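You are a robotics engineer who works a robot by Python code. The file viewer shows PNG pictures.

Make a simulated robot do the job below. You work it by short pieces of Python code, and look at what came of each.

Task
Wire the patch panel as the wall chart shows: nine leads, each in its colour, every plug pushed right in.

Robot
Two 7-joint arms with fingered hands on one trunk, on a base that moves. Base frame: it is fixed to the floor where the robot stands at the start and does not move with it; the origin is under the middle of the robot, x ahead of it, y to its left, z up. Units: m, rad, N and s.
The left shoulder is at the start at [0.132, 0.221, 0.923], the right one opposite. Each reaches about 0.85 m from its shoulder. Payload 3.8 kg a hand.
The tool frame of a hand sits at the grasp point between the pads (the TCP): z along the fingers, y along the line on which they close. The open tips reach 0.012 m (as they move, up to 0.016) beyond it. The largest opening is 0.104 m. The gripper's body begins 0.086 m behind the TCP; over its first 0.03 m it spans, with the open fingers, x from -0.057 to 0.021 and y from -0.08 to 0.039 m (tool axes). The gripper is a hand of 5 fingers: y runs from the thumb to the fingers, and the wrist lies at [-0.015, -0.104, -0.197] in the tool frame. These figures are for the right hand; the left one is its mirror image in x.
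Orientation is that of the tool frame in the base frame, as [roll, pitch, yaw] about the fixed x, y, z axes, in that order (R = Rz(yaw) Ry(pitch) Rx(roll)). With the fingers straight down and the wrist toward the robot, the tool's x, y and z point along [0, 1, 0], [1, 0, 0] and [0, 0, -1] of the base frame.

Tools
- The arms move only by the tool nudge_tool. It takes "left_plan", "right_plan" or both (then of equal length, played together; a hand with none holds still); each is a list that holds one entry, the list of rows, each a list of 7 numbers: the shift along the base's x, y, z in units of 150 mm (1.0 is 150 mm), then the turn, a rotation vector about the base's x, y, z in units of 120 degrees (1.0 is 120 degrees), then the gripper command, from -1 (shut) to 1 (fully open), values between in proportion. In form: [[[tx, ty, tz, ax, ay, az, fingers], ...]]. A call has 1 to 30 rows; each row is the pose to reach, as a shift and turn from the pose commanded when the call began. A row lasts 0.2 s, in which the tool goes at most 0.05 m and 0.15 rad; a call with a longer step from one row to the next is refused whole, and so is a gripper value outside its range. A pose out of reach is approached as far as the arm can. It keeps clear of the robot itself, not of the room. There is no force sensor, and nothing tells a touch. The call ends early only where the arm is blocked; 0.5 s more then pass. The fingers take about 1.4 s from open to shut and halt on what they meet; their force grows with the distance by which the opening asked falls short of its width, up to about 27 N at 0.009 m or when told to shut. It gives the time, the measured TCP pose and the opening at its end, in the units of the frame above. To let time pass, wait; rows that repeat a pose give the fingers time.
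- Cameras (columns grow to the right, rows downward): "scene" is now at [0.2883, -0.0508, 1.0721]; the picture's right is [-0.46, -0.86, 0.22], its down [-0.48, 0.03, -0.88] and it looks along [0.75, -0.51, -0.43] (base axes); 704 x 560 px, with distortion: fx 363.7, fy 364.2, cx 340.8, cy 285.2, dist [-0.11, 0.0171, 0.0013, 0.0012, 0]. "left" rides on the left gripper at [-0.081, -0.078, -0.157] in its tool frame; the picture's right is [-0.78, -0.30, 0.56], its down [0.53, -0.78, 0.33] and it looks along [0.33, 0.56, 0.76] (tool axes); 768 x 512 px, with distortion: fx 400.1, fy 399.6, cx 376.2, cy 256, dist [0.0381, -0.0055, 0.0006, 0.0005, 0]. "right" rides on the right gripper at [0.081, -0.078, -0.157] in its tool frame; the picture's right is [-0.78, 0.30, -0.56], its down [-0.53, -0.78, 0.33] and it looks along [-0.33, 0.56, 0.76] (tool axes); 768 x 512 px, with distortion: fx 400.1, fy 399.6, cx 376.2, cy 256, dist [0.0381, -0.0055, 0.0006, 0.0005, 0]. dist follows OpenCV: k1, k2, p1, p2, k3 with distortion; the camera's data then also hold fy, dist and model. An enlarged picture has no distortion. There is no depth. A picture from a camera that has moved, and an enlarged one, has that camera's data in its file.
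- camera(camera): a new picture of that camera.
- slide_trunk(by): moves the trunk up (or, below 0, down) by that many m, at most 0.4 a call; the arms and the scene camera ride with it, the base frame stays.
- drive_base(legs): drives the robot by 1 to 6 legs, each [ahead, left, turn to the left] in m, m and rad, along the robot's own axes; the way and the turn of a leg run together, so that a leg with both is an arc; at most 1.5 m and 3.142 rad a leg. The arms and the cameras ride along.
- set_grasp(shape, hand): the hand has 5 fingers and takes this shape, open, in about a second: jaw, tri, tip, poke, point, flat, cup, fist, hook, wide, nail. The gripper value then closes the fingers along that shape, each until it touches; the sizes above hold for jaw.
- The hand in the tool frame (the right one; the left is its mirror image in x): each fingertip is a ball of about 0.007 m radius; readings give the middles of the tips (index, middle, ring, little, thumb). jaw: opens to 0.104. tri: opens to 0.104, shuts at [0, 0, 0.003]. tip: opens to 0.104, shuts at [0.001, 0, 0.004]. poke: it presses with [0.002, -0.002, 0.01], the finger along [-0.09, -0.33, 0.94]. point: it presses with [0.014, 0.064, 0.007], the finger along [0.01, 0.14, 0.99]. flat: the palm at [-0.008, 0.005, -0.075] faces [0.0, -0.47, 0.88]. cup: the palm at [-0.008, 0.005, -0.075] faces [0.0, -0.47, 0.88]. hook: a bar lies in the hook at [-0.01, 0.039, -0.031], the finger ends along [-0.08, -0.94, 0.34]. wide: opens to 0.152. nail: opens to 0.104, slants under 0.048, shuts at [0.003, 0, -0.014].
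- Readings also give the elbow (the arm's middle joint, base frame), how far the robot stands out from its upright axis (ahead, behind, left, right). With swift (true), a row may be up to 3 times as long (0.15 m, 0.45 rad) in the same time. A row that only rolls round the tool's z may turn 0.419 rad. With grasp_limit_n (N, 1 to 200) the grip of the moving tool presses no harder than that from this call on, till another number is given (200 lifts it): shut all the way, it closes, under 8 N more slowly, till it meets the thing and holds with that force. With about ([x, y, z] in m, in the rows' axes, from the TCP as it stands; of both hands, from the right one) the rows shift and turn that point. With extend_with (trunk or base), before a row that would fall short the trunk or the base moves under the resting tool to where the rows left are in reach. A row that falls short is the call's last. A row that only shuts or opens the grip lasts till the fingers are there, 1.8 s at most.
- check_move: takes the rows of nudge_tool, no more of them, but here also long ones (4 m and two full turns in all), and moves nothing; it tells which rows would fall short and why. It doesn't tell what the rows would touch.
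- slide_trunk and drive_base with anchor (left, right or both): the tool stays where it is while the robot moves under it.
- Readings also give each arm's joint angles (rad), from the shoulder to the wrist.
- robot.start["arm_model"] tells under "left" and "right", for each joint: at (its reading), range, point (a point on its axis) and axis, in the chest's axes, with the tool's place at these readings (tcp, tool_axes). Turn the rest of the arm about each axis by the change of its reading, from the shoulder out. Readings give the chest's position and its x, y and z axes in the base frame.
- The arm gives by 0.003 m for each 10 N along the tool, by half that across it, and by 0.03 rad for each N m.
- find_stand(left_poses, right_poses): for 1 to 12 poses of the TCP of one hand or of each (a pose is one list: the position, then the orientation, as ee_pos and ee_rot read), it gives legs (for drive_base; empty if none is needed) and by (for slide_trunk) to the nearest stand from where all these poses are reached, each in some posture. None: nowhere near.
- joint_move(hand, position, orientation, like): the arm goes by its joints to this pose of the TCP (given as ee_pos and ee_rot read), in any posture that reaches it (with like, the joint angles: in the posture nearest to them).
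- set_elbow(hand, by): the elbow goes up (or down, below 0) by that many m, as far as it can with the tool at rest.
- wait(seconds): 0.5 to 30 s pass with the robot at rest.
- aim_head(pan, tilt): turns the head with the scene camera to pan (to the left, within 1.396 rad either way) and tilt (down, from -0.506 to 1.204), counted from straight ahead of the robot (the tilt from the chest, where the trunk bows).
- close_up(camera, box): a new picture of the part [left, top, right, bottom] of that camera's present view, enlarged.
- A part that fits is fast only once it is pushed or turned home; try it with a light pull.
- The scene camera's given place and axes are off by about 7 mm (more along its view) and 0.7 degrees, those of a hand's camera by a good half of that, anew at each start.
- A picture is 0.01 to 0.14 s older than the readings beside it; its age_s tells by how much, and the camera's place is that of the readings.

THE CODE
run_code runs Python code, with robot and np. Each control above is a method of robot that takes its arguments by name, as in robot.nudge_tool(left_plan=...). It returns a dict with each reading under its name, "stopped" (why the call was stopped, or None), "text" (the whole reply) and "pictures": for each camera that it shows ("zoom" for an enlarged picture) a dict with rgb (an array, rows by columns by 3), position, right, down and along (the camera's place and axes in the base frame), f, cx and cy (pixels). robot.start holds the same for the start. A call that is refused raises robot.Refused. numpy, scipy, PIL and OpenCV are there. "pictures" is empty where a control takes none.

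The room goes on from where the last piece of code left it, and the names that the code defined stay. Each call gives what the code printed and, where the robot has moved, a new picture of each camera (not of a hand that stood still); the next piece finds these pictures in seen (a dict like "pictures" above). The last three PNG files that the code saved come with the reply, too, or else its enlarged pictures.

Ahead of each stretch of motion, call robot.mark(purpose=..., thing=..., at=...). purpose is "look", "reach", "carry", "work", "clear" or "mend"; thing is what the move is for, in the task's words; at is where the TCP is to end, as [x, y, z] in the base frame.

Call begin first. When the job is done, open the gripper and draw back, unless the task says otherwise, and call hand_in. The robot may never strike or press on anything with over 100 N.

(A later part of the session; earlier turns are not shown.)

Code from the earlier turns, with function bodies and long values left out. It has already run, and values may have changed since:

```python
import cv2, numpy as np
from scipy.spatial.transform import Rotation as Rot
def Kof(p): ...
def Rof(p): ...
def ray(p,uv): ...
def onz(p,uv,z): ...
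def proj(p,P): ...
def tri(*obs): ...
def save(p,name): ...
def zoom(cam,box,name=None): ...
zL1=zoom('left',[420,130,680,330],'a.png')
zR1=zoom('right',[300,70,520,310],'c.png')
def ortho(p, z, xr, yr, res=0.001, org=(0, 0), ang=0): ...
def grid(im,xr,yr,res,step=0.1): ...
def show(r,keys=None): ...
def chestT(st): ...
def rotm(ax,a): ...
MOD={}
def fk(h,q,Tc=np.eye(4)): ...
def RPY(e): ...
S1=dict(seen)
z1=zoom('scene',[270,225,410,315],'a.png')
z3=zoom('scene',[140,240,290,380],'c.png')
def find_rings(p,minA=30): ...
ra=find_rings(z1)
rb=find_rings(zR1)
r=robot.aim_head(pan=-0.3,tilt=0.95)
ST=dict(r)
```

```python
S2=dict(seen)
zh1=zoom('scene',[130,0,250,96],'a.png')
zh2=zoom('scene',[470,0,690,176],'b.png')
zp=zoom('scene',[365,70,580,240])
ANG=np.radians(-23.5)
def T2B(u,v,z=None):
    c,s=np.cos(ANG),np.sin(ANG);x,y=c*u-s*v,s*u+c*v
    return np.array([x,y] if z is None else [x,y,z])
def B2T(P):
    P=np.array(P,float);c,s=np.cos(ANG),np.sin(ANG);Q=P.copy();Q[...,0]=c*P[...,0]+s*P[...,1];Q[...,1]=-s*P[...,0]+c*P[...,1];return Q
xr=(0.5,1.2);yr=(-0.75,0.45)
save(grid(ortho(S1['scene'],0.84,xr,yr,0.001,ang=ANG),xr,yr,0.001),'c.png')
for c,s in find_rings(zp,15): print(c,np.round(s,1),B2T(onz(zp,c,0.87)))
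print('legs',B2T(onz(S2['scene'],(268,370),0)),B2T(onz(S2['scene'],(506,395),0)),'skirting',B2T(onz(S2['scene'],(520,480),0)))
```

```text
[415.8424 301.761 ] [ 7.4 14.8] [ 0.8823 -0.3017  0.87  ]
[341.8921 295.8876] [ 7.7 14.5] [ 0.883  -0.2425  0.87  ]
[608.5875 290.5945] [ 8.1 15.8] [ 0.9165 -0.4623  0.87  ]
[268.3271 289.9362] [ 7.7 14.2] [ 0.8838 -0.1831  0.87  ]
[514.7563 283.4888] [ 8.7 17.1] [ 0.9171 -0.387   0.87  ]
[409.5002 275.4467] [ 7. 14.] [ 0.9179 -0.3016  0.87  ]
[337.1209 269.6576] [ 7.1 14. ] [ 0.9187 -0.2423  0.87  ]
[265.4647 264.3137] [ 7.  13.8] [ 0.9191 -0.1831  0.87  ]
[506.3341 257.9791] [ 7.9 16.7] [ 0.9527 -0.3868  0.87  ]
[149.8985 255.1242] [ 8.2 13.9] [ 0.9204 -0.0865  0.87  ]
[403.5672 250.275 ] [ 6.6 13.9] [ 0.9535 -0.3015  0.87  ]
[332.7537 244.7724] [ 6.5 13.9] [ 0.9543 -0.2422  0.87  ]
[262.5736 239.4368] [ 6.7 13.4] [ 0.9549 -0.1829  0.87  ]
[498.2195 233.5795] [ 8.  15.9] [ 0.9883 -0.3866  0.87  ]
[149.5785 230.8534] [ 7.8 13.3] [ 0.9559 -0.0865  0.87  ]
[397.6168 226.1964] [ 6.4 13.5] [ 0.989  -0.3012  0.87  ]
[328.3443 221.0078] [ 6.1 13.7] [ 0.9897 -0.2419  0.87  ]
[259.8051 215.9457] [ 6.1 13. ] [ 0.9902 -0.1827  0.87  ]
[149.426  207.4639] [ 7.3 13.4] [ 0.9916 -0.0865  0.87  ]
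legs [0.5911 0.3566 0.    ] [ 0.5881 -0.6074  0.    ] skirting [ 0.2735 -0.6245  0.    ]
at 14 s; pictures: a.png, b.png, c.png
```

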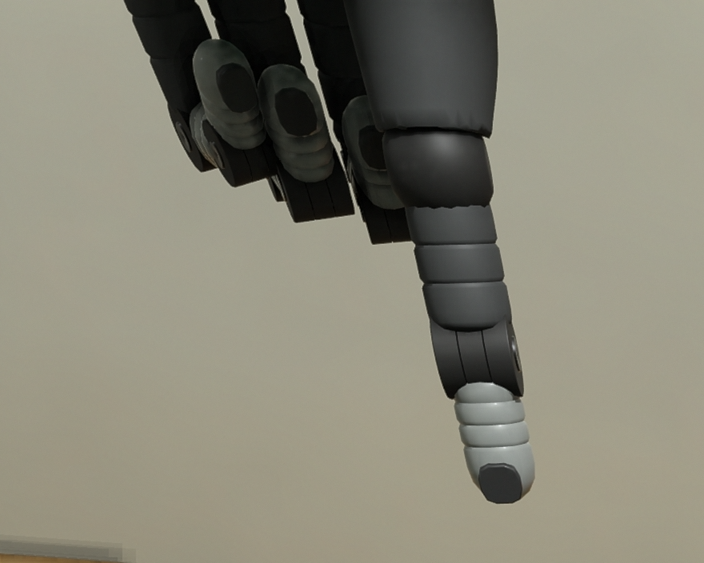

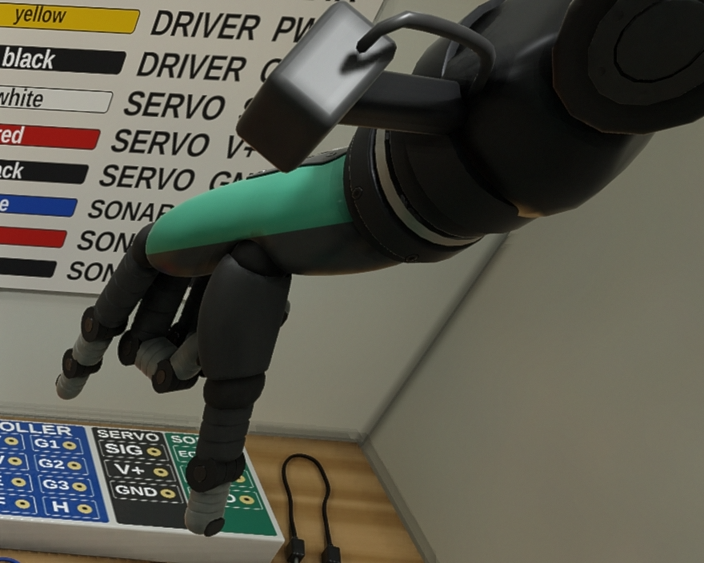

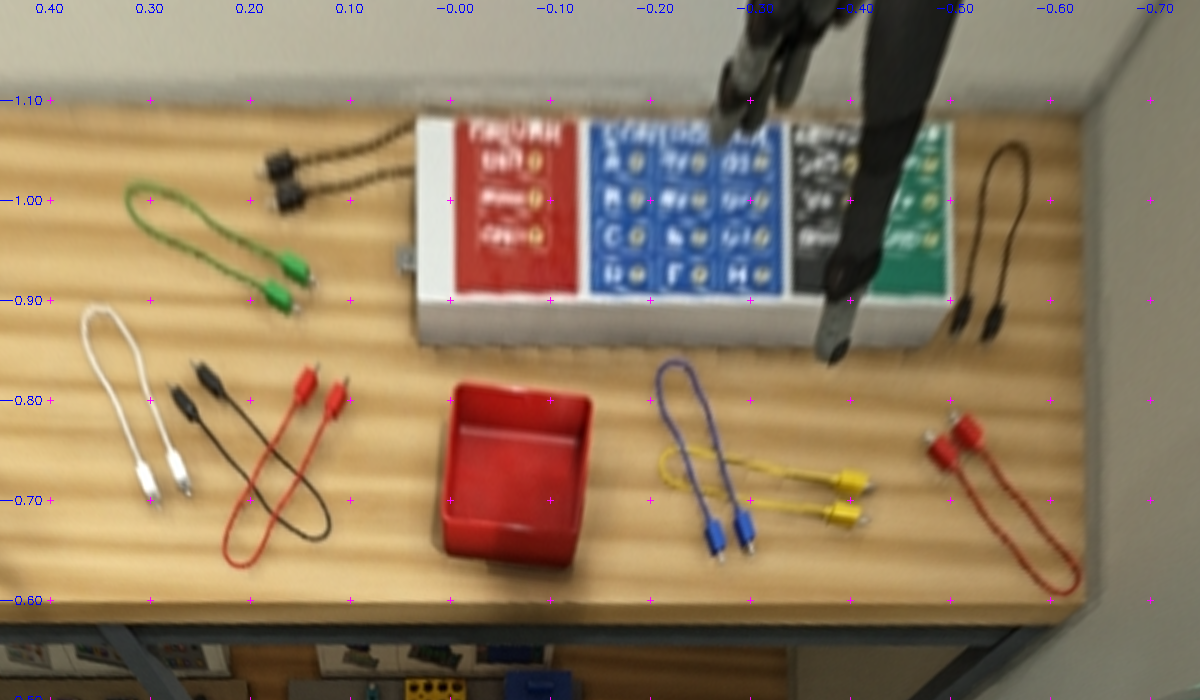

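```python
def toolT(st,h):
    return np.array(st[h+'_ee_pos']),RPY(st[h+'_ee_rot'])
def on_tool_plane(p,uv,st,h,y):
    t,R=toolT(st,h);o,v=ray(p,uv);o=(o-t)@R;v=v@R;return o+v*(y-o[1])/v[1]
for nm,uv,ys in [('thumbtip',(500,470),[-0.06]),('little pip',(200,171),[0.015,0.025]),('little dip',(233,186),[0.0,0.01]),('ring',(292,222),[0.005,0.02]),('mid',(372,243),[0.01,0.025]),('littletip',(222,66),[-0.0077]),('ringtip',(292,100),[-0.007])]:
    print(nm,[on_tool_plane(zh1,uv,ST,'left',y) for y in ys])
zz=zoom('left',[465,235,545,295],'a.png')
zz2=zoom('scene',[485,190,605,286],'b.png')
zz3=zoom('right',[320,350,400,420],'c.png')
```

```text
thumbtip [array([ 0.0085, -0.06  ,  0.0022])]
little pip [array([ 0.06  ,  0.015 , -0.0387]), array([ 0.0613,  0.025 , -0.0356])]
little dip [array([ 0.0522,  0.    , -0.0398]), array([ 0.0533,  0.01  , -0.0367])]
ring [array([ 0.0424,  0.005 , -0.0299]), array([ 0.0439,  0.02  , -0.025 ])]
mid [array([ 0.026 ,  0.01  , -0.0222]), array([ 0.0269,  0.025 , -0.017 ])]
littletip [array([ 0.0447, -0.0077, -0.064 ])]
ringtip [array([ 0.0325, -0.007 , -0.0567])]
at 17 s; pictures: a.png, b.png, c.png
```

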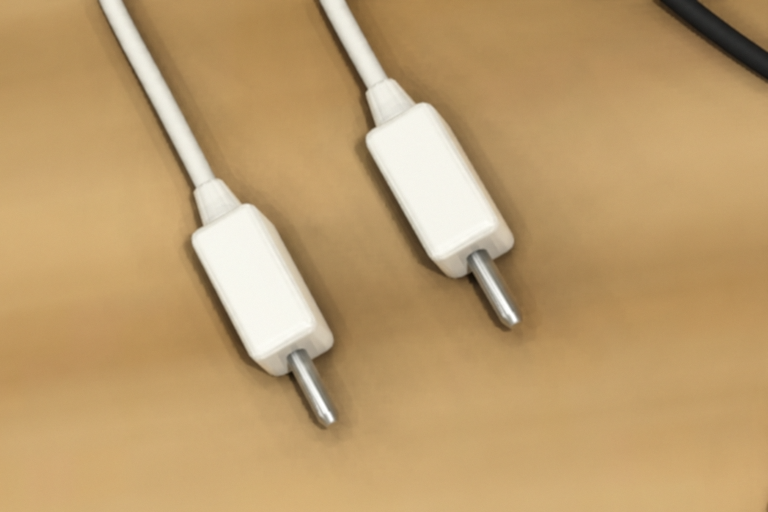

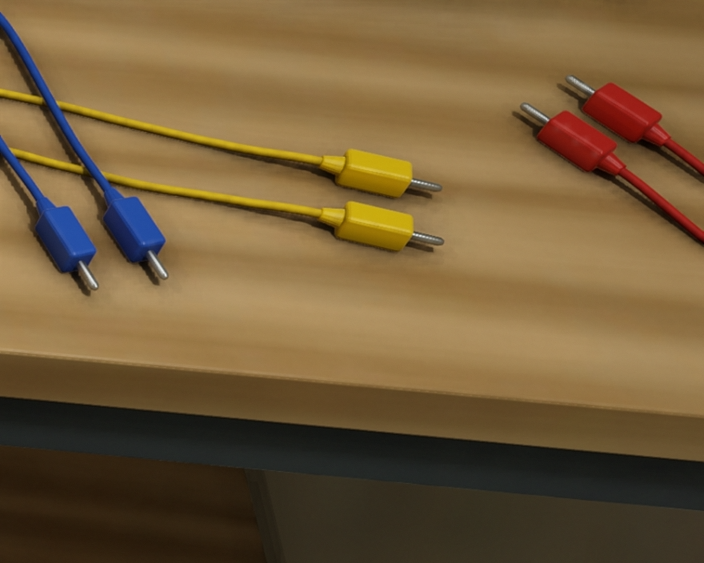

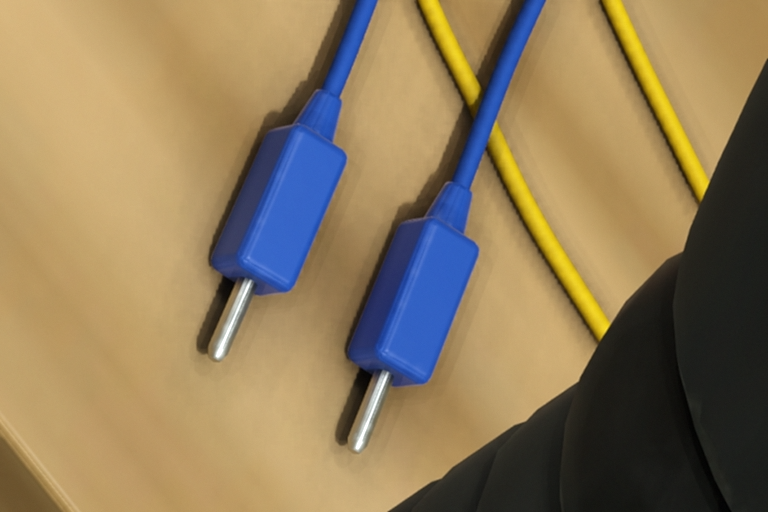

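```python
Rx=lambda a:rotm((1,0,0),a);Ry=lambda a:rotm((0,1,0),a);Rz=lambda a:rotm((0,0,1),a)
R0={h:fk(h,np.zeros(7))[1] for h in MOD}
SG={'left':1,'right':-1}
WT={h:np.array([0.015*SG[h],-0.1044,-0.1972]) for h in MOD}
e_=np.array([0.0296,0,-0.2918]);f_=np.array([-0.0295,0,-0.328])
q4s=np.linspace(0.2,2.51,400);d4=np.array([np.linalg.norm(e_+Ry(-q)@f_) for q in q4s])
def wrap(a): return (a+np.pi)%(2*np.pi)-np.pi
def ik(h,p,R,psi,Tc):
    # psi: 0 elbow down, +90deg elbow outward
    s=SG[h];Rc=Tc[:3,:3];W=Rc.T@(p+R@WT[h]-Tc[:3,3]);Rt=Rc.T@R
    S=np.array([0.0397,0.2211*s,0]);w=W-S;d=np.linalg.norm(w)
    if d>d4[0] or d<d4[-1]: return []
    q4=np.interp(d,d4[::-1],q4s[::-1]);w0=e_+Ry(-q4)@f_
    a0=w0/np.linalg.norm(w0);b0=e_-a0*(e_@a0);b0/=np.linalg.norm(b0)
    a=w/d;dn=Rc.T@np.array([0,0,-1.]);b=dn-a*(dn@a);b/=np.linalg.norm(b);b=rotm(a,psi*s)@b
    R123=np.c_[a,b,np.cross(a,b)]@np.c_[a0,b0,np.cross(a0,b0)].T
    A=Rot.from_matrix(R123).as_euler('YXZ');B=Rot.from_matrix((R123@Ry(-q4)).T@Rt@R0[h].T).as_euler('ZYZ')
    out=[];rng=MOD[h]['rng']
    for AA in (A,np.array([A[0]+np.pi,np.pi-A[1],A[2]+np.pi])):
        for BB in (B,np.array([B[0]+np.pi,-B[1],B[2]+np.pi])):
            q=wrap(np.array([-AA[0],s*AA[1],s*AA[2],q4,s*BB[0],-BB[1],s*BB[2]]))
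            m=np.minimum(q-rng[:,0],rng[:,1]-q).min()
            if m>0: out.append((q,m,Tc[:3,3]+Rc@(S+R123@e_),d))
    return out
def dirv(az): return np.array([np.cos(az),np.sin(az),0.])
DOWN=np.array([0,0,-1.]);A40=np.radians(40)
def R_pick(h,az,a=A40):   # az: pin direction (base), plug lying flat
    p=dirv(az);z=np.cos(a)*DOWN+np.sin(a)*p;xi=np.cos(a)*p-np.sin(a)*DOWN
    x=xi*(-SG[h]);return np.c_[x,np.cross(z,x),z]
def R_ins(h,az,a=A40):    # az: where the fingers point (base), pin down
    p=dirv(az);z=np.sin(a)*DOWN+np.cos(a)*p;xi=np.cos(a)*DOWN-np.sin(a)*p
    x=xi*(-SG[h]);return np.c_[x,np.cross(z,x),z]
def chest_at(u0,v0,z,hd=0):
    x=np.interp(z,[0.939,0.973,1.15,1.294],[0.098,0.078,0.012,-0.027]);pt=np.interp(z,[0.939,0.973,1.15,1.294],[0.45,0.3935,0.16,0.024])
    T=np.eye(4);T[:3,:3]=Rz(ANG+hd)@Ry(pt);T[:3,3]=T2B(u0,v0,z)+x*dirv(ANG+hd);return T
for h in MOD:
    p,R=toolT(ST,h)
    for psi in (90,110): print(h,psi,[(np.round(q,2),np.round(E,2)) for q,m,E,d in ik(h,p,R,np.radians(psi),chestT(ST))])
D=np.radians
def rep(nm,h,P,R,Tc,psis=(20,45,70,95)):
    print(nm,h)
    for psi in psis:
        for q,m,E,d in ik(h,P,R,D(psi),Tc): print('   ',psi,np.round(q,2),'m%.2f d%.2f'%(m,d),np.round(B2T(E),2))
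Tc=chest_at(0.28,-0.15,1.15)
rep('ECHO','right',T2B(0.99,-0.462,0.885),R_ins('right',ANG+D(-15)),Tc)
rep('A','right',T2B(0.99,-0.183,0.885),R_ins('right',ANG+D(0)),Tc)
rep('G1','left',T2B(0.99,-0.30,0.885),R_ins('left',ANG+D(0)),Tc)
rep('DGND','left',T2B(0.92,-0.087,0.885),R_ins('left',ANG+D(0)),Tc)
rep('red1','left',T2B(0.80,0.113,0.845),R_pick('left',ANG+D(-28)),Tc)
rep('black1','left',T2B(0.80,0.265,0.845),R_pick('left',ANG+D(33)),Tc)
rep('green','left',T2B(0.90,0.17,0.845),R_pick('left',ANG+D(-122)),Tc)
rep('white','left',T2B(0.73,0.27,0.845),R_pick('left',ANG+D(-160)),Tc)
rep('blue','left',T2B(0.66,-0.265,0.845),R_pick('left',ANG+D(-163)),Tc)
rep('yellow','left',T2B(0.685,-0.39,0.845),R_pick('left',ANG+D(-97)),Tc)
rep('red2','right',T2B(0.75,-0.49,0.845),R_pick('right',ANG+D(37)),Tc)
```

```text
left 90 [(array([ 1.77,  0.25, -1.47,  1.29,  1.13, -1.42,  1.05]), array([0.3 , 0.26, 1.35])), (array([ 1.77,  0.25, -1.47,  1.29, -2.01,  1.42, -2.09]), array([0.3 , 0.26, 1.35]))]
left 110 [(array([ 2.  ,  0.24, -1.8 ,  1.29,  1.41, -1.23,  1.11]), array([0.29, 0.26, 1.4 ])), (array([ 2.  ,  0.24, -1.8 ,  1.29, -1.74,  1.23, -2.03]), array([0.29, 0.26, 1.4 ]))]
right 90 [(array([ 1.14,  1.71, -0.97,  2.17,  1.37, -1.08,  0.55]), array([ 0.01, -0.51,  1.31])), (array([ 1.14,  1.71, -0.97,  2.17, -1.77,  1.08, -2.59]), array([ 0.01, -0.51,  1.31]))]
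right 110 [(array([ 0.38,  1.98, -0.37,  2.17,  1.54, -0.79,  0.59]), array([ 0.01, -0.49,  1.4 ])), (array([ 0.38,  1.98, -0.37,  2.17, -1.6 ,  0.79, -2.55]), array([ 0.01, -0.49,  1.4 ]))]
ECHO right
    20 [ 0.77  0.4  -0.02  1.28  0.96 -1.06 -1.78] m0.80 d0.53 [ 0.51 -0.48  0.94]
    20 [ 0.77  0.4  -0.02  1.28 -2.18  1.06  1.36] m0.68 d0.53 [ 0.51 -0.48  0.94]
    45 [ 0.84  0.67 -0.4   1.28  1.25 -0.84 -1.64] m1.07 d0.53 [ 0.5  -0.54  0.98]
    45 [ 0.84  0.67 -0.4   1.28 -1.9   0.84  1.5 ] m0.97 d0.53 [ 0.5  -0.54  0.98]
    70 [ 1.07  0.89 -0.9   1.28  1.56 -0.59 -1.58] m1.23 d0.53 [ 0.5  -0.58  1.03]
    70 [ 1.07  0.89 -0.9   1.28 -1.58  0.59  1.56] m1.23 d0.53 [ 0.5  -0.58  1.03]
    95 [ 1.51  0.98 -1.6   1.28  2.03 -0.36 -1.7 ] m0.83 d0.53 [ 0.51 -0.6   1.1 ]
    95 [ 1.51  0.98 -1.6   1.28 -1.11  0.36  1.44] m0.97 d0.53 [ 0.51 -0.6   1.1 ]
A right
    20 [ 0.89  0.11 -0.4   1.25  0.8  -0.95 -1.59] m0.51 d0.54 [ 0.55 -0.39  0.94]
    20 [ 0.89  0.11 -0.4   1.25 -2.34  0.95  1.55] m0.51 d0.54 [ 0.55 -0.39  0.94]
    45 [ 1.04  0.33 -0.78  1.25  1.04 -0.76 -1.4 ] m0.73 d0.54 [ 0.56 -0.45  0.98]
    45 [ 1.04  0.33 -0.78  1.25 -2.1   0.76  1.74] m0.73 d0.54 [ 0.56 -0.45  0.98]
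    70 [ 1.29  0.47 -1.22  1.25  1.28 -0.54 -1.24] m0.88 d0.54 [ 0.58 -0.48  1.04]
    70 [ 1.29  0.47 -1.22  1.25 -1.87  0.54  1.9 ] m0.88 d0.54 [ 0.58 -0.48  1.04]
    95 [ 1.59  0.5  -1.71  1.25  1.56 -0.3  -1.15] m0.86 d0.54 [ 0.6  -0.49  1.1 ]
    95 [ 1.59  0.5  -1.71  1.25 -1.58  0.3   1.99] m0.86 d0.54 [ 0.6  -0.49  1.1 ]
G1 left
    20 [ 1.11 -0.25 -0.59  0.8   0.58 -0.71 -1.37] m0.15 d0.59 [ 0.57 -0.02  1.  ]
    20 [ 1.11 -0.25 -0.59  0.8  -2.57  0.71  1.77] m0.15 d0.59 [ 0.57 -0.02  1.  ]
    45 [ 1.24 -0.13 -0.97  0.8   0.83 -0.61 -1.17] m0.28 d0.59 [0.59 0.01 1.02]
    45 [ 1.24 -0.13 -0.97  0.8  -2.32  0.61  1.97] m0.28 d0.59 [0.59 0.01 1.02]
    70 [ 1.4  -0.05 -1.35  0.8   1.08 -0.48 -0.99] m0.35 d0.59 [0.61 0.03 1.06]
    70 [ 1.4  -0.05 -1.35  0.8  -2.06  0.48  2.15] m0.35 d0.59 [0.61 0.03 1.06]
    95 [ 1.58 -0.05 -1.74  0.8   1.36 -0.33 -0.85] m0.35 d0.59 [0.62 0.03 1.1 ]
    95 [ 1.58 -0.05 -1.74  0.8  -1.79  0.33  2.29] m0.35 d0.59 [0.62 0.03 1.1 ]
DGND left
    20 [ 0.65  0.21 -0.34  1.64  0.76 -1.06 -1.5 ] m0.61 d0.47 [0.49 0.12 0.9 ]
    20 [ 0.65  0.21 -0.34  1.64 -2.38  1.06  1.64] m0.48 d0.47 [0.49 0.12 0.9 ]
    45 [ 0.82  0.5  -0.68  1.64  0.93 -0.84 -1.26] m0.87 d0.47 [0.51 0.2  0.95]
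    45 [ 0.82  0.5  -0.68  1.64 -2.21  0.84  1.88] m0.65 d0.47 [0.51 0.2  0.95]
    70 [ 1.14  0.71 -1.15  1.64  1.06 -0.58 -1.01] m0.87 d0.47 [0.54 0.24 1.02]
    70 [ 1.14  0.71 -1.15  1.64 -2.08  0.58  2.13] m0.78 d0.47 [0.54 0.24 1.02]
    95 [ 1.59  0.76 -1.73  1.64  1.07 -0.32 -0.68] m0.83 d0.47 [0.56 0.25 1.11]
    95 [ 1.59  0.76 -1.73  1.64 -2.07  0.32  2.47] m0.54 d0.47 [0.56 0.25 1.11]
red1 left
    20 [ 0.06  0.32 -0.08  2.19 -0.18 -1.28  1.55] m0.32 d0.34 [0.33 0.16 0.86]
    45 [ 0.14  0.72 -0.29  2.19 -0.05 -1.32  1.93] m0.32 d0.34 [0.36 0.26 0.92]
    70 [ 0.45  1.08 -0.7   2.19  0.1  -1.31  2.31] m0.32 d0.34 [0.4  0.32 1.  ]
    95 [ 1.42  1.23 -1.76  2.19  0.23 -1.25  2.69] m0.31 d0.34 [0.45 0.34 1.1 ]
black1 left
    20 [ 0.43  0.3  -0.13  1.77 -0.62 -1.87  2.23] m0.14 d0.44 [0.43 0.15 0.88]
    20 [ 0.43  0.3  -0.13  1.77  2.53  1.87 -0.91] m0.14 d0.44 [0.43 0.15 0.88]
    45 [ 0.54  0.64 -0.44  1.77 -0.2  -2.    2.54] m0.01 d0.44 [0.45 0.24 0.93]
    70 [ 0.85  0.92 -0.92  1.77  0.24 -1.99  2.89] m0.02 d0.44 [0.47 0.29 1.  ]
    95 [ 1.46  1.01 -1.68  1.77 -2.49  1.85  0.05] m0.15 d0.44 [0.5  0.3  1.09]
green left
white left
    95 [ 1.4   0.75 -1.47  0.31  2.25 -1.98 -1.39] m0.03 d0.62 [0.55 0.25 1.07]
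    95 [ 1.4   0.75 -1.47  0.31 -0.89  1.98  1.75] m0.03 d0.62 [0.55 0.25 1.07]
blue left
    20 [ 0.7   0.03 -0.62  1.48  1.22 -1.58 -0.21] m0.42 d0.50 [0.5  0.06 0.91]
    20 [ 0.7   0.03 -0.62  1.48 -1.92  1.58  2.93] m0.07 d0.50 [0.5  0.06 0.91]
    45 [ 0.93  0.25 -0.97  1.48  1.56 -1.31 -0.16] m0.65 d0.50 [0.54 0.12 0.95]
    45 [ 0.93  0.25 -0.97  1.48 -1.59  1.31  2.98] m0.02 d0.50 [0.54 0.12 0.95]
    70 [ 1.22  0.37 -1.37  1.48  1.91 -1.04 -0.21] m0.77 d0.50 [0.58 0.15 1.01]
    70 [ 1.22  0.37 -1.37  1.48 -1.23  1.04  2.93] m0.07 d0.50 [0.58 0.15 1.01]
    95 [ 1.55  0.37 -1.8   1.48  2.37 -0.81 -0.4 ] m0.50 d0.50 [0.61 0.15 1.09]
    95 [ 1.55  0.37 -1.8   1.48 -0.78  0.81  2.75] m0.26 d0.50 [0.61 0.15 1.09]
yellow left
    20 [ 0.56 -0.02 -1.02  1.77  0.08 -1.11  1.27] m0.38 d0.44 [0.46 0.04 0.88]
    45 [ 0.88  0.12 -1.3   1.77  0.21 -1.06  1.62] m0.52 d0.44 [0.53 0.08 0.93]
    70 [ 1.24  0.16 -1.6   1.77  0.32 -0.97  1.98] m0.56 d0.44 [0.59 0.09 1.  ]
    70 [ 1.24  0.16 -1.6   1.77 -2.82  0.97 -1.16] m0.04 d0.44 [0.59 0.09 1.  ]
    95 [ 1.59  0.1  -1.91  1.77  0.39 -0.86  2.36] m0.50 d0.44 [0.62 0.07 1.09]
    95 [ 1.59  0.1  -1.91  1.77 -2.75  0.86 -0.78] m0.11 d0.44 [0.62 0.07 1.09]
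red2 right
    20 [-0.14  0.22  0.34  2.28  0.25 -1.12  1.05] m0.24 d0.31 [ 0.27 -0.44  0.87]
    45 [-0.27  0.62  0.25  2.28  0.27 -1.02  1.46] m0.24 d0.31 [ 0.26 -0.55  0.92]
    70 [-0.41  1.02  0.21  2.28  0.25 -0.93  1.9 ] m0.24 d0.31 [ 0.28 -0.62  1.  ]
    95 [-0.78  1.42  0.43  2.28  0.17 -0.84  2.37] m0.24 d0.31 [ 0.32 -0.66  1.1 ]
at 17 s; pictures: none, as the robot has not moved
```

```python
for uv in [(110,558),(200,505),(300,470),(400,461),(480,472),(535,495)]:
    print(uv,onz(S2['scene'],uv,0.05),onz(S2['scene'],uv,0.3))
print(S2['scene']['position'])
# plug size from the right camera's enlargement (blue plug, left one)
z0=0.84
for nm,uv,z in [('tip',(216,360),0.0065),('pinbase',(247,280),0.0065),('topFL',(241,272),0.013),('topFR',(293,290),0.013),('topBR',(347,153),0.013),('topBL',(297,125),0.013),('botFL',(209,263),0),('botBL',(265,131),0),('relief',(328,93),0.0065)]:
    print(nm,B2T(onz(zz3,uv,z0+z)))
for nm,uv,z in [('tip',(330,428),0.0065),('pinbase',(297,355),0.0065),('topFL',(254,360),0.013),('topFR',(315,330),0.013),('topBR',(248,203),0.013),('topBL',(191,236),0.013),('botFL',(274,377),0),('botFR',(334,345),0),('relief',(207,185),0.0065)]:
    print(nm,B2T(onz(zz,uv,z0+z)))
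print(robot.find_stand(left_poses=[list(T2B(0.99,-0.30,0.885))+list(Rot.from_matrix(R_ins('left',ANG)).as_euler('xyz'))],right_poses=[list(T2B(0.99,-0.462,0.885))+list(Rot.from_matrix(R_ins('right',ANG-0.2)).as_euler('xyz'))])['text'])
```

```text
(110, 558) [0.1712 0.718  0.05  ] [0.1551 0.5816 0.3   ]
(200, 505) [0.2569 0.4053 0.05  ] [0.225  0.3265 0.3   ]
(300, 470) [0.2738 0.0551 0.05  ] [0.2388 0.0407 0.3   ]
(400, 461) [ 0.1994 -0.2839  0.05  ] [ 0.1781 -0.2359  0.3   ]
(480, 472) [ 0.0762 -0.5358  0.05  ] [ 0.0776 -0.4415  0.3   ]
(535, 495) [-0.0562 -0.6842  0.05  ] [-0.0304 -0.5626  0.3   ]
[ 0.0838 -0.0231  1.4088]
tip [ 0.6345 -0.2882  0.8465]
pinbase [ 0.6476 -0.283   0.8465]
topFL [ 0.6446 -0.2792  0.853 ]
topFR [ 0.65  -0.288  0.853]
topBR [ 0.6736 -0.2791  0.853 ]
topBL [ 0.6693 -0.2691  0.853 ]
botFL [ 0.6472 -0.2781  0.84  ]
botBL [ 0.6706 -0.2695  0.84  ]
relief [ 0.6814 -0.2713  0.8465]
tip [0.6884 0.2748 0.8465]
pinbase [0.7016 0.2793 0.8465]
topFL [0.6995 0.2843 0.853 ]
topFR [0.703 0.274 0.853]
topBR [0.7269 0.2835 0.853 ]
topBL [0.7229 0.2935 0.853 ]
botFL [0.7008 0.2854 0.84  ]
botFR [0.7048 0.2751 0.84  ]
relief [0.7343 0.2924 0.8465]
legs: [[0.15, -0.3, 0.0], [0.0, 0.0, -0.524]]
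by: -0.3
at 19 s; pictures: scene
```

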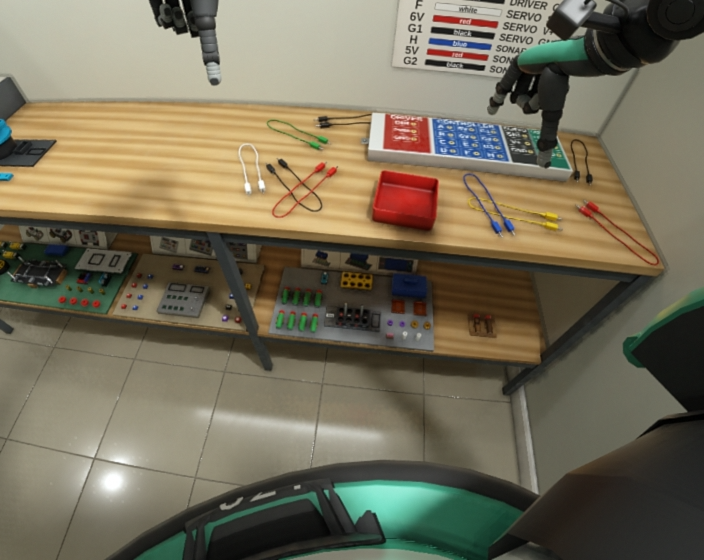

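```python
U0,V0,ZC=0.28,-0.15,1.13
def now_from_final(P,R):
    b=T2B(U0,V0,0);return Rz(-ANG)@(P-b)+np.array([0.003,0,1.294-ZC]),Rz(-ANG)@R
RL=R_pick('left',ANG+D(-28));PL=T2B(0.80,0.115,0.845)-0.11*RL[:,2]
RR=R_ins('right',ANG+D(0));PR=T2B(0.76,-0.29,1.03)
Tc=chest_at(U0,V0,ZC)
rep('L final','left',PL,RL,Tc);rep('R final','right',PR,RR,Tc,(20,35,50))
PLn,RLn=now_from_final(PL,RL);PRn,RRn=now_from_final(PR,RR)
rep('L now','left',PLn,RLn,chestT(ST),(35,50));rep('R now','right',PRn,RRn,chestT(ST),(20,35))
qL=[q for q,m,E,d in ik('left',PLn,RLn,D(45),chestT(ST)) if q[5]<0][0]
qR=[q for q,m,E,d in ik('right',PRn,RRn,D(30),chestT(ST)) if q[5]<0][0]
for h,q1 in(('left',qL),('right',qR)):
    q0=np.array(ST[h+'_joint angles']);print(h,q0,q1)
    for t in np.linspace(0,1,6):
        p,R,pts,_=fk(h,q0+(q1-q0)*t,chestT(ST));print('  ',np.round(p,2),np.round(pts[5],2),np.round(pts[3],2))
```

```text
L final left
R final right
    20 [ 0.59  0.37 -0.01  2.39  0.96 -1.65 -1.16] m0.12 d0.28 [ 0.47 -0.48  0.88]
    20 [ 0.59  0.37 -0.01  2.39 -2.18  1.65  1.98] m0.12 d0.28 [ 0.47 -0.48  0.88]
    35 [ 0.61  0.62 -0.09  2.39  1.08 -1.45 -1.04] m0.12 d0.28 [ 0.46 -0.54  0.92]
    35 [ 0.61  0.62 -0.09  2.39 -2.06  1.45  2.1 ] m0.12 d0.28 [ 0.46 -0.54  0.92]
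    50 [ 0.65  0.87 -0.18  2.39  1.18 -1.24 -0.94] m0.12 d0.28 [ 0.45 -0.59  0.96]
    50 [ 0.65  0.87 -0.18  2.39 -1.96  1.24  2.2 ] m0.12 d0.28 [ 0.45 -0.59  0.96]
L now left
    35 [ 0.    0.6   0.04  2.39  0.13 -1.55  1.61] m0.12 d0.28 [-0.12  0.37  1.05]
    50 [ 0.    0.85 -0.02  2.39  0.24 -1.5   1.84] m0.12 d0.28 [-0.14  0.42  1.1 ]
R now right
    20 [ 0.5   0.36 -0.06  2.23  0.93 -1.58 -1.23] m0.29 d0.33 [ 0.28 -0.23  1.06]
    20 [ 0.5   0.36 -0.06  2.23 -2.21  1.58  1.91] m0.29 d0.33 [ 0.28 -0.23  1.06]
    35 [ 0.53  0.6  -0.17  2.23  1.06 -1.39 -1.11] m0.29 d0.33 [ 0.3  -0.29  1.09]
    35 [ 0.53  0.6  -0.17  2.23 -2.08  1.39  2.03] m0.29 d0.33 [ 0.3  -0.29  1.09]
left [ 1.883  0.253 -1.63   1.297 -1.88   1.333 -2.051] [-0.0007  0.7646  0.0026  2.3921  0.2054 -1.5202  1.7611]
   [ 0.59 -0.02  1.21] [ 0.48 -0.    1.41] [0.29 0.27 1.37]
   [ 0.49 -0.19  1.27] [0.46 0.02 1.35] [0.3  0.3  1.28]
   [ 0.53 -0.11  1.4 ] [0.44 0.07 1.31] [0.27 0.33 1.19]
   [0.6  0.08 1.35] [0.41 0.15 1.27] [0.2  0.36 1.12]
   [0.58 0.22 1.21] [0.35 0.22 1.24] [0.12 0.39 1.08]
   [0.46 0.3  1.09] [0.29 0.27 1.23] [0.04 0.42 1.08]
right [ 0.768  1.772 -0.644  2.166  1.421 -1.007  0.562] [ 0.5193  0.5218 -0.1301  2.2259  1.0187 -1.4573 -1.1498]
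   [ 0.42 -0.38  1.15] [ 0.31 -0.39  1.35] [ 0.01 -0.51  1.34]
   [ 0.44 -0.31  1.14] [ 0.33 -0.34  1.34] [ 0.05 -0.51  1.29]
   [ 0.45 -0.25  1.14] [ 0.34 -0.3   1.33] [ 0.1  -0.5   1.23]
   [ 0.47 -0.21  1.16] [ 0.34 -0.27  1.33] [ 0.13 -0.47  1.18]
   [ 0.48 -0.17  1.18] [ 0.34 -0.25  1.33] [ 0.15 -0.42  1.12]
   [ 0.48 -0.14  1.19] [ 0.34 -0.24  1.33] [ 0.16 -0.36  1.08]
at 19 s; pictures: none, as the robot has not moved
```

```python
U0,V0,ZC=0.28,-0.16,1.15
def eul(R): return [float(a) for a in Rot.from_matrix(R).as_euler('xyz')]
def fl(a): return [float(x) for x in a]
PL=T2B(0.79,0.12,0.955);PR=T2B(0.82,-0.30,1.07)
Tc=chest_at(U0,V0,ZC)
rep('L final','left',PL,RL,Tc,(45,));rep('R final','right',PR,RR,Tc,(25,))
PLn,RLn=now_from_final(PL,RL);PRn,RRn=now_from_final(PR,RR)
qL=[q for q,m,E,d in ik('left',PLn,RLn,D(45),chestT(ST)) if q[5]<0][0]
qR=[q for q,m,E,d in ik('right',PRn,RRn,D(25),chestT(ST)) if q[5]<0][0]
robot.mark(purpose='reach',thing='red lead',at=fl(PLn))
r=robot.joint_move(hand='left',position=fl(PLn),orientation=eul(RLn),like=fl(qL));print(r['stopped'],qL,r['left_joint angles'])
robot.mark(purpose='reach',thing='red lead',at=fl(PRn))
r=robot.joint_move(hand='right',position=fl(PRn),orientation=eul(RRn),like=fl(qR));print(r['stopped'],qR,r['right_joint angles'])
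ST=dict(r);print(PLn,PRn);show(r,['ee_','elbow','stands','chest','time','trunk','robot'])
```

```text
L final left
    45 [ 0.28  0.77 -0.12  2.36  0.19 -1.58  1.8 ] m0.16 d0.29 [0.39 0.26 0.94]
R final right
    25 [ 0.77  0.44 -0.13  2.13  1.   -1.54 -1.18] m0.39 d0.35 [ 0.51 -0.5   0.94]
    25 [ 0.77  0.44 -0.13  2.13 -2.15  1.54  1.96] m0.39 d0.35 [ 0.51 -0.5   0.94]
None [ 0.2763  0.7498 -0.2166  2.2149  0.1905 -1.539   1.7909] [0.433, 1.035, -0.464, 2.217, 0.339, -1.464, 2.061]
None [ 0.7034  0.4171 -0.1715  1.9801  0.9822 -1.4847 -1.2483] [1.14, 1.019, -0.869, 1.984, 1.377, -0.916, -1.0]
[0.513 0.28  1.099] [ 0.543 -0.14   1.214]
time_s 25.8
left_ee_pos [0.5134, 0.281, 1.0988]
left_ee_rot [3.137, 0.697, 2.651]
left_elbow [0.1035, 0.4676, 1.1588]
right_ee_pos [0.5434, -0.1407, 1.214]
right_ee_rot [-3.137, 0.868, -3.139]
right_elbow [0.1791, -0.458, 1.2395]
trunk travel left (down, up) [-0.367, 0.09]
robot x, y, heading [0.0032, -0.0, -0.002]
stands out [0.556, 0.323, 0.545, 0.536]
chest position [-0.0227, -0.0004, 1.2961]
chest axes [[0.9997, 0.0, -0.023], [0.0, 1.0, 0.0], [0.023, 0.0, 0.9997]]
at 26 s; pictures: scene, right, left
```

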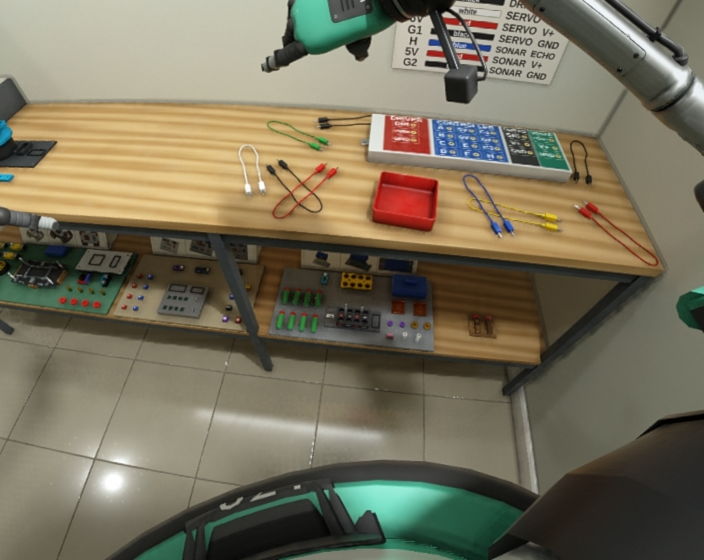

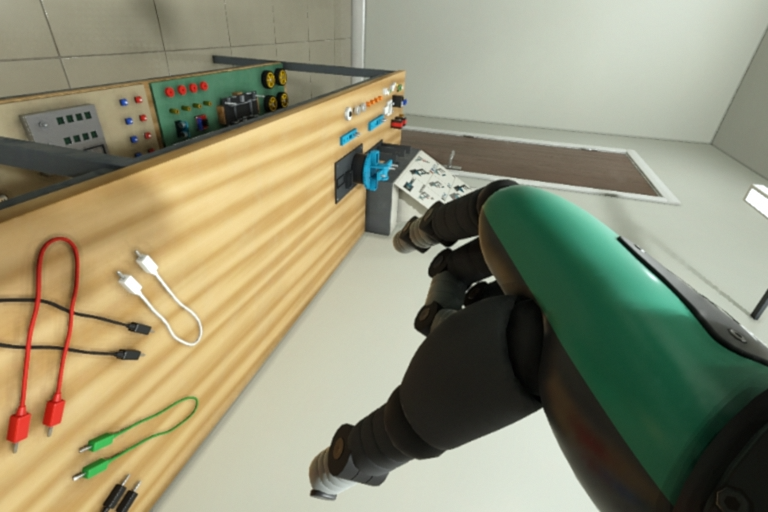

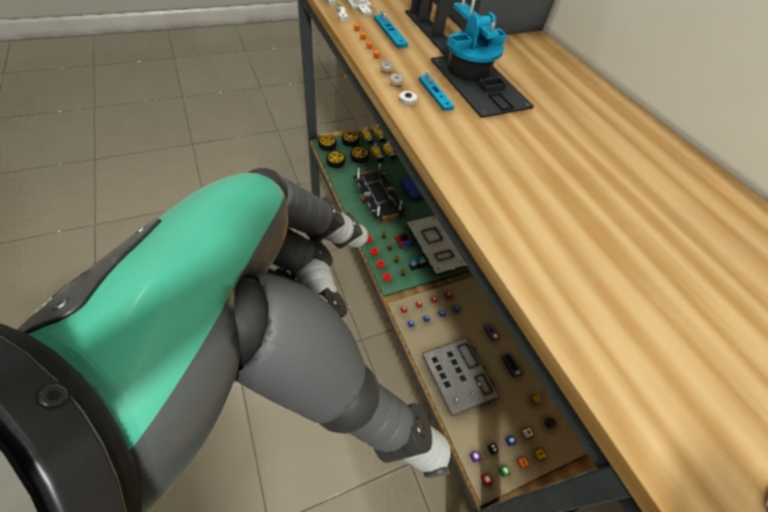

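```python
S3=dict(seen);ST3=dict(ST)
robot.mark(purpose='reach',thing='patch panel',at=fl(PRn))
r=robot.set_elbow(hand='right',by=-0.14);ST=dict(r)
print(r['text'])
```

```text
time_s: 27.4
left_ee_pos: [0.513, 0.28, 1.0982]
left_ee_rot: [3.139, 0.697, 2.652]
left_finger_gap: 0.1018
left_shape: tip
left_fingertips: [[0.0003, 0.0563, 0.0035], [0.0085, -0.0038, -0.0468], [0.0252, -0.0069, -0.0552], [0.0373, -0.0077, -0.061], [0.0005, -0.0602, 0.0022]]
left_joint angles: [0.429, 1.037, -0.464, 2.217, 0.337, -1.463, 2.061]
left_elbow: [0.1035, 0.4676, 1.1588]
right_ee_pos: [0.544, -0.1395, 1.2124]
right_ee_rot: [3.133, 0.869, 3.138]
right_finger_gap: 0.0976
right_shape: tip
right_fingertips: [[-0.0001, 0.0583, 0.0016], [-0.0086, -0.0041, -0.0465], [-0.0247, -0.0083, -0.0548], [-0.0355, -0.0086, -0.0606], [0.0005, -0.0601, 0.002]]
right_joint angles: [0.686, 0.387, -0.148, 1.981, 0.967, -1.501, -1.269]
right_elbow: [0.2089, -0.3267, 1.0988]
trunk travel left (down, up): [-0.367, 0.09]
robot x, y, heading: [0.0032, -0.0, -0.002]
stands out: [0.557, 0.323, 0.546, 0.395]
chest position: [-0.0237, 0.0015, 1.2968]
chest axes: [[0.9997, -0.0001, -0.0229], [0.0001, 1.0, -0.0006], [0.0229, 0.0006, 0.9997]]
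head pan, tilt: [-0.3, 0.951]
at 27 s; pictures: scene
```

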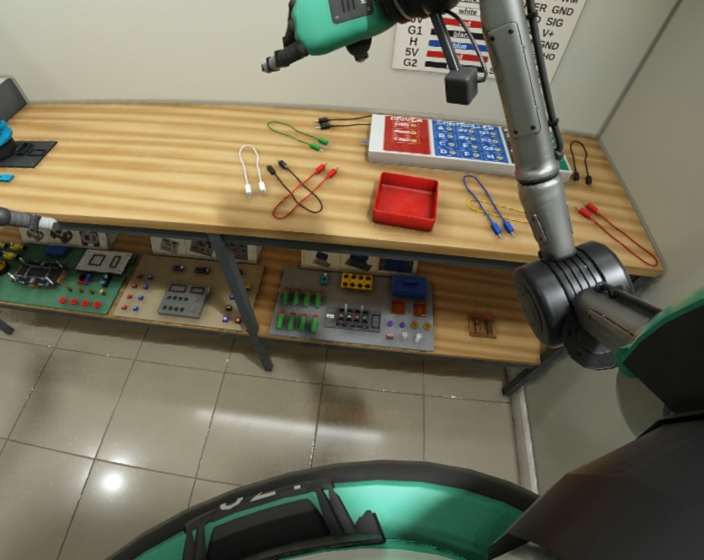

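```python
robot.mark(purpose='reach',thing='red lead',at=[0.513,0.28,0.96])
r=robot.slide_trunk(by=-0.135);ST=dict(r)
show(r,['stopped','ee_','elbow','stands','chest','time','trunk','robot','joint'])
```

```text
stopped None
time_s 29.7
left_ee_pos [0.5112, 0.2797, 0.9643]
left_ee_rot [-3.14, 0.696, 2.653]
left_joint angles [0.25, 0.543, -0.049, 2.339, 0.079, -1.609, 1.59]
left_elbow [0.1066, 0.3685, 0.9076]
right_ee_pos [0.5426, -0.1399, 1.0804]
right_ee_rot [3.137, 0.873, 3.137]
right_joint angles [0.834, 0.71, -0.307, 2.107, 1.154, -1.307, -1.063]
right_elbow [0.2186, -0.4034, 1.0024]
trunk travel left (down, up) [-0.232, 0.225]
robot x, y, heading [0.0032, -0.0, -0.002]
stands out [0.556, 0.323, 0.444, 0.483]
chest position [0.008, -0.0001, 1.1598]
chest axes [[0.9912, 0.0, -0.1324], [0.0, 1.0, -0.0001], [0.1324, 0.0001, 0.9912]]
at 30 s; pictures: scene, right, left
```

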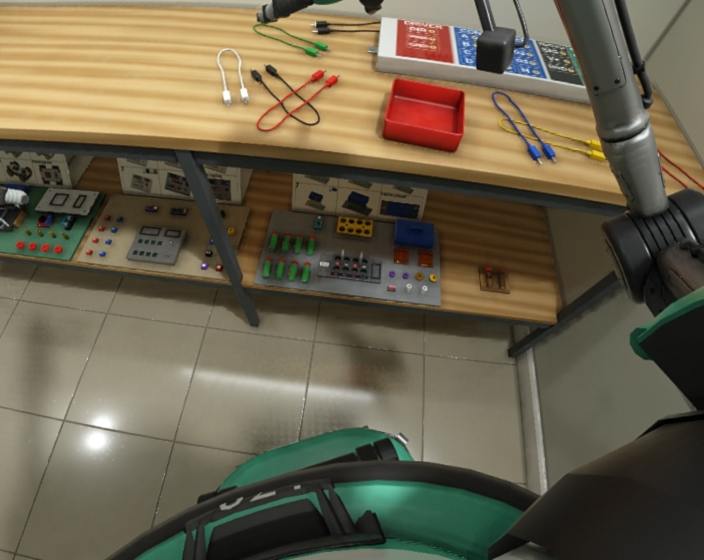

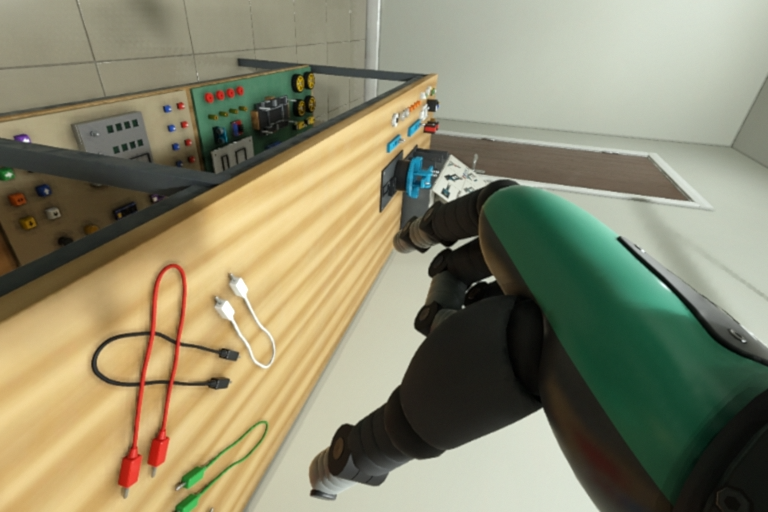

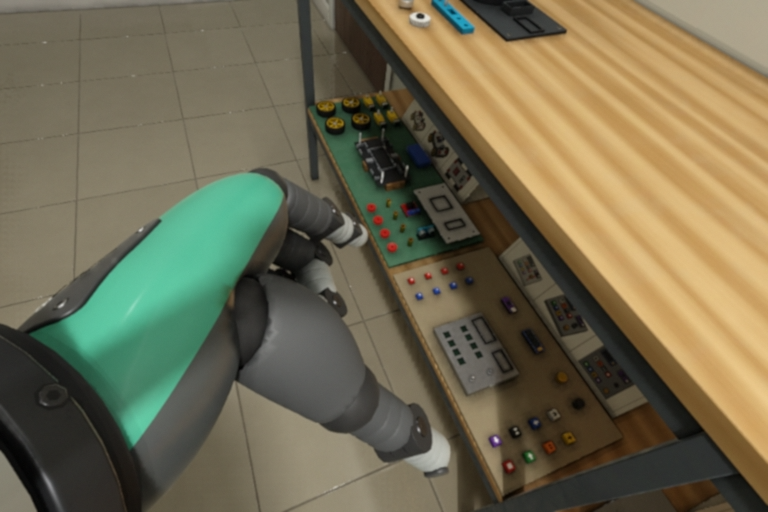

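```python
def psi_of(h,q,Tc):
    p,R,pts,_=fk(h,q,Tc);S=pts[1];a=pts[5]-S;a/=np.linalg.norm(a);b=DOWN-a*(DOWN@a);b/=np.linalg.norm(b)
    e=pts[3]-S;e-=a*(e@a);return np.arctan2(SG[h]*(np.cross(b,e)@a),b@e)
st_anchor={'left_joint angles':[1.881,0.253,-1.632,1.297,-1.88,1.332,-2.049],'right_joint angles':[0.766,1.77,-0.646,2.166,1.419,-1.005,0.564],'chest position':[-0.0235,-0.0005,1.2938],'chest axes':[[0.9997,0.0,-0.024],[0.0,1.0,0.0001],[0.024,-0.0001,0.9997]]}
for nm,st in (('start',robot.start),('anchor',st_anchor),('jm',ST3),('now',ST)):
    for h in MOD:
        q=np.array(st[h+'_joint angles']);Tc=chestT(st);p,R,_,_=fk(h,q,Tc);rng=MOD[h]['rng'];res=[]
        for psi in range(-30,180,3):
            for qq,m,E,d in ik(h,p,R,D(psi),Tc):
                if np.sign(qq[5])==np.sign(q[5]):
                    n=(qq-rng.mean(1))/(rng[:,1]-rng[:,0])*2
                    res.append((psi,(n**2).sum(),(n**4).sum(),((qq-rng.mean(1))**2).sum(),-m))
        res=np.array(res);print(nm,h,'psi %.0f'%np.degrees(psi_of(h,q,Tc)),'opt',[res[res[:,k].argmin(),0] for k in (1,2,3,4)])
r=robot.check_move(right_plan=[[[0.3,0,0,0,0,0,1],[0.6,0,0,0,0,0,1]]]);print(r['text'])
```

```text
start left psi 97 opt [np.float64(105.0), np.float64(105.0), np.float64(111.0), np.float64(81.0)]
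start right psi 81 opt [np.float64(78.0), np.float64(78.0), np.float64(78.0), np.float64(87.0)]
anchor left psi 100 opt [np.float64(99.0), np.float64(105.0), np.float64(105.0), np.float64(99.0)]
anchor right psi 95 opt [np.float64(96.0), np.float64(96.0), np.float64(99.0), np.float64(48.0)]
jm left psi 64 opt [np.float64(54.0), np.float64(33.0), np.float64(-6.0), np.float64(-6.0)]
jm right psi 70 opt [np.float64(63.0), np.float64(69.0), np.float64(57.0), np.float64(27.0)]
now left psi 32 opt [np.float64(54.0), np.float64(36.0), np.float64(-6.0), np.float64(-12.0)]
now right psi 43 opt [np.float64(66.0), np.float64(72.0), np.float64(60.0), np.float64(21.0)]
every row is in reach
right fingertips at the last pose, as now bent (base frame): [[0.635, -0.082, 1.078], [0.603, -0.144, 1.116], [0.607, -0.148, 1.133], [0.609, -0.149, 1.146], [0.635, -0.2, 1.078]]
at 32 s; pictures: scene
```

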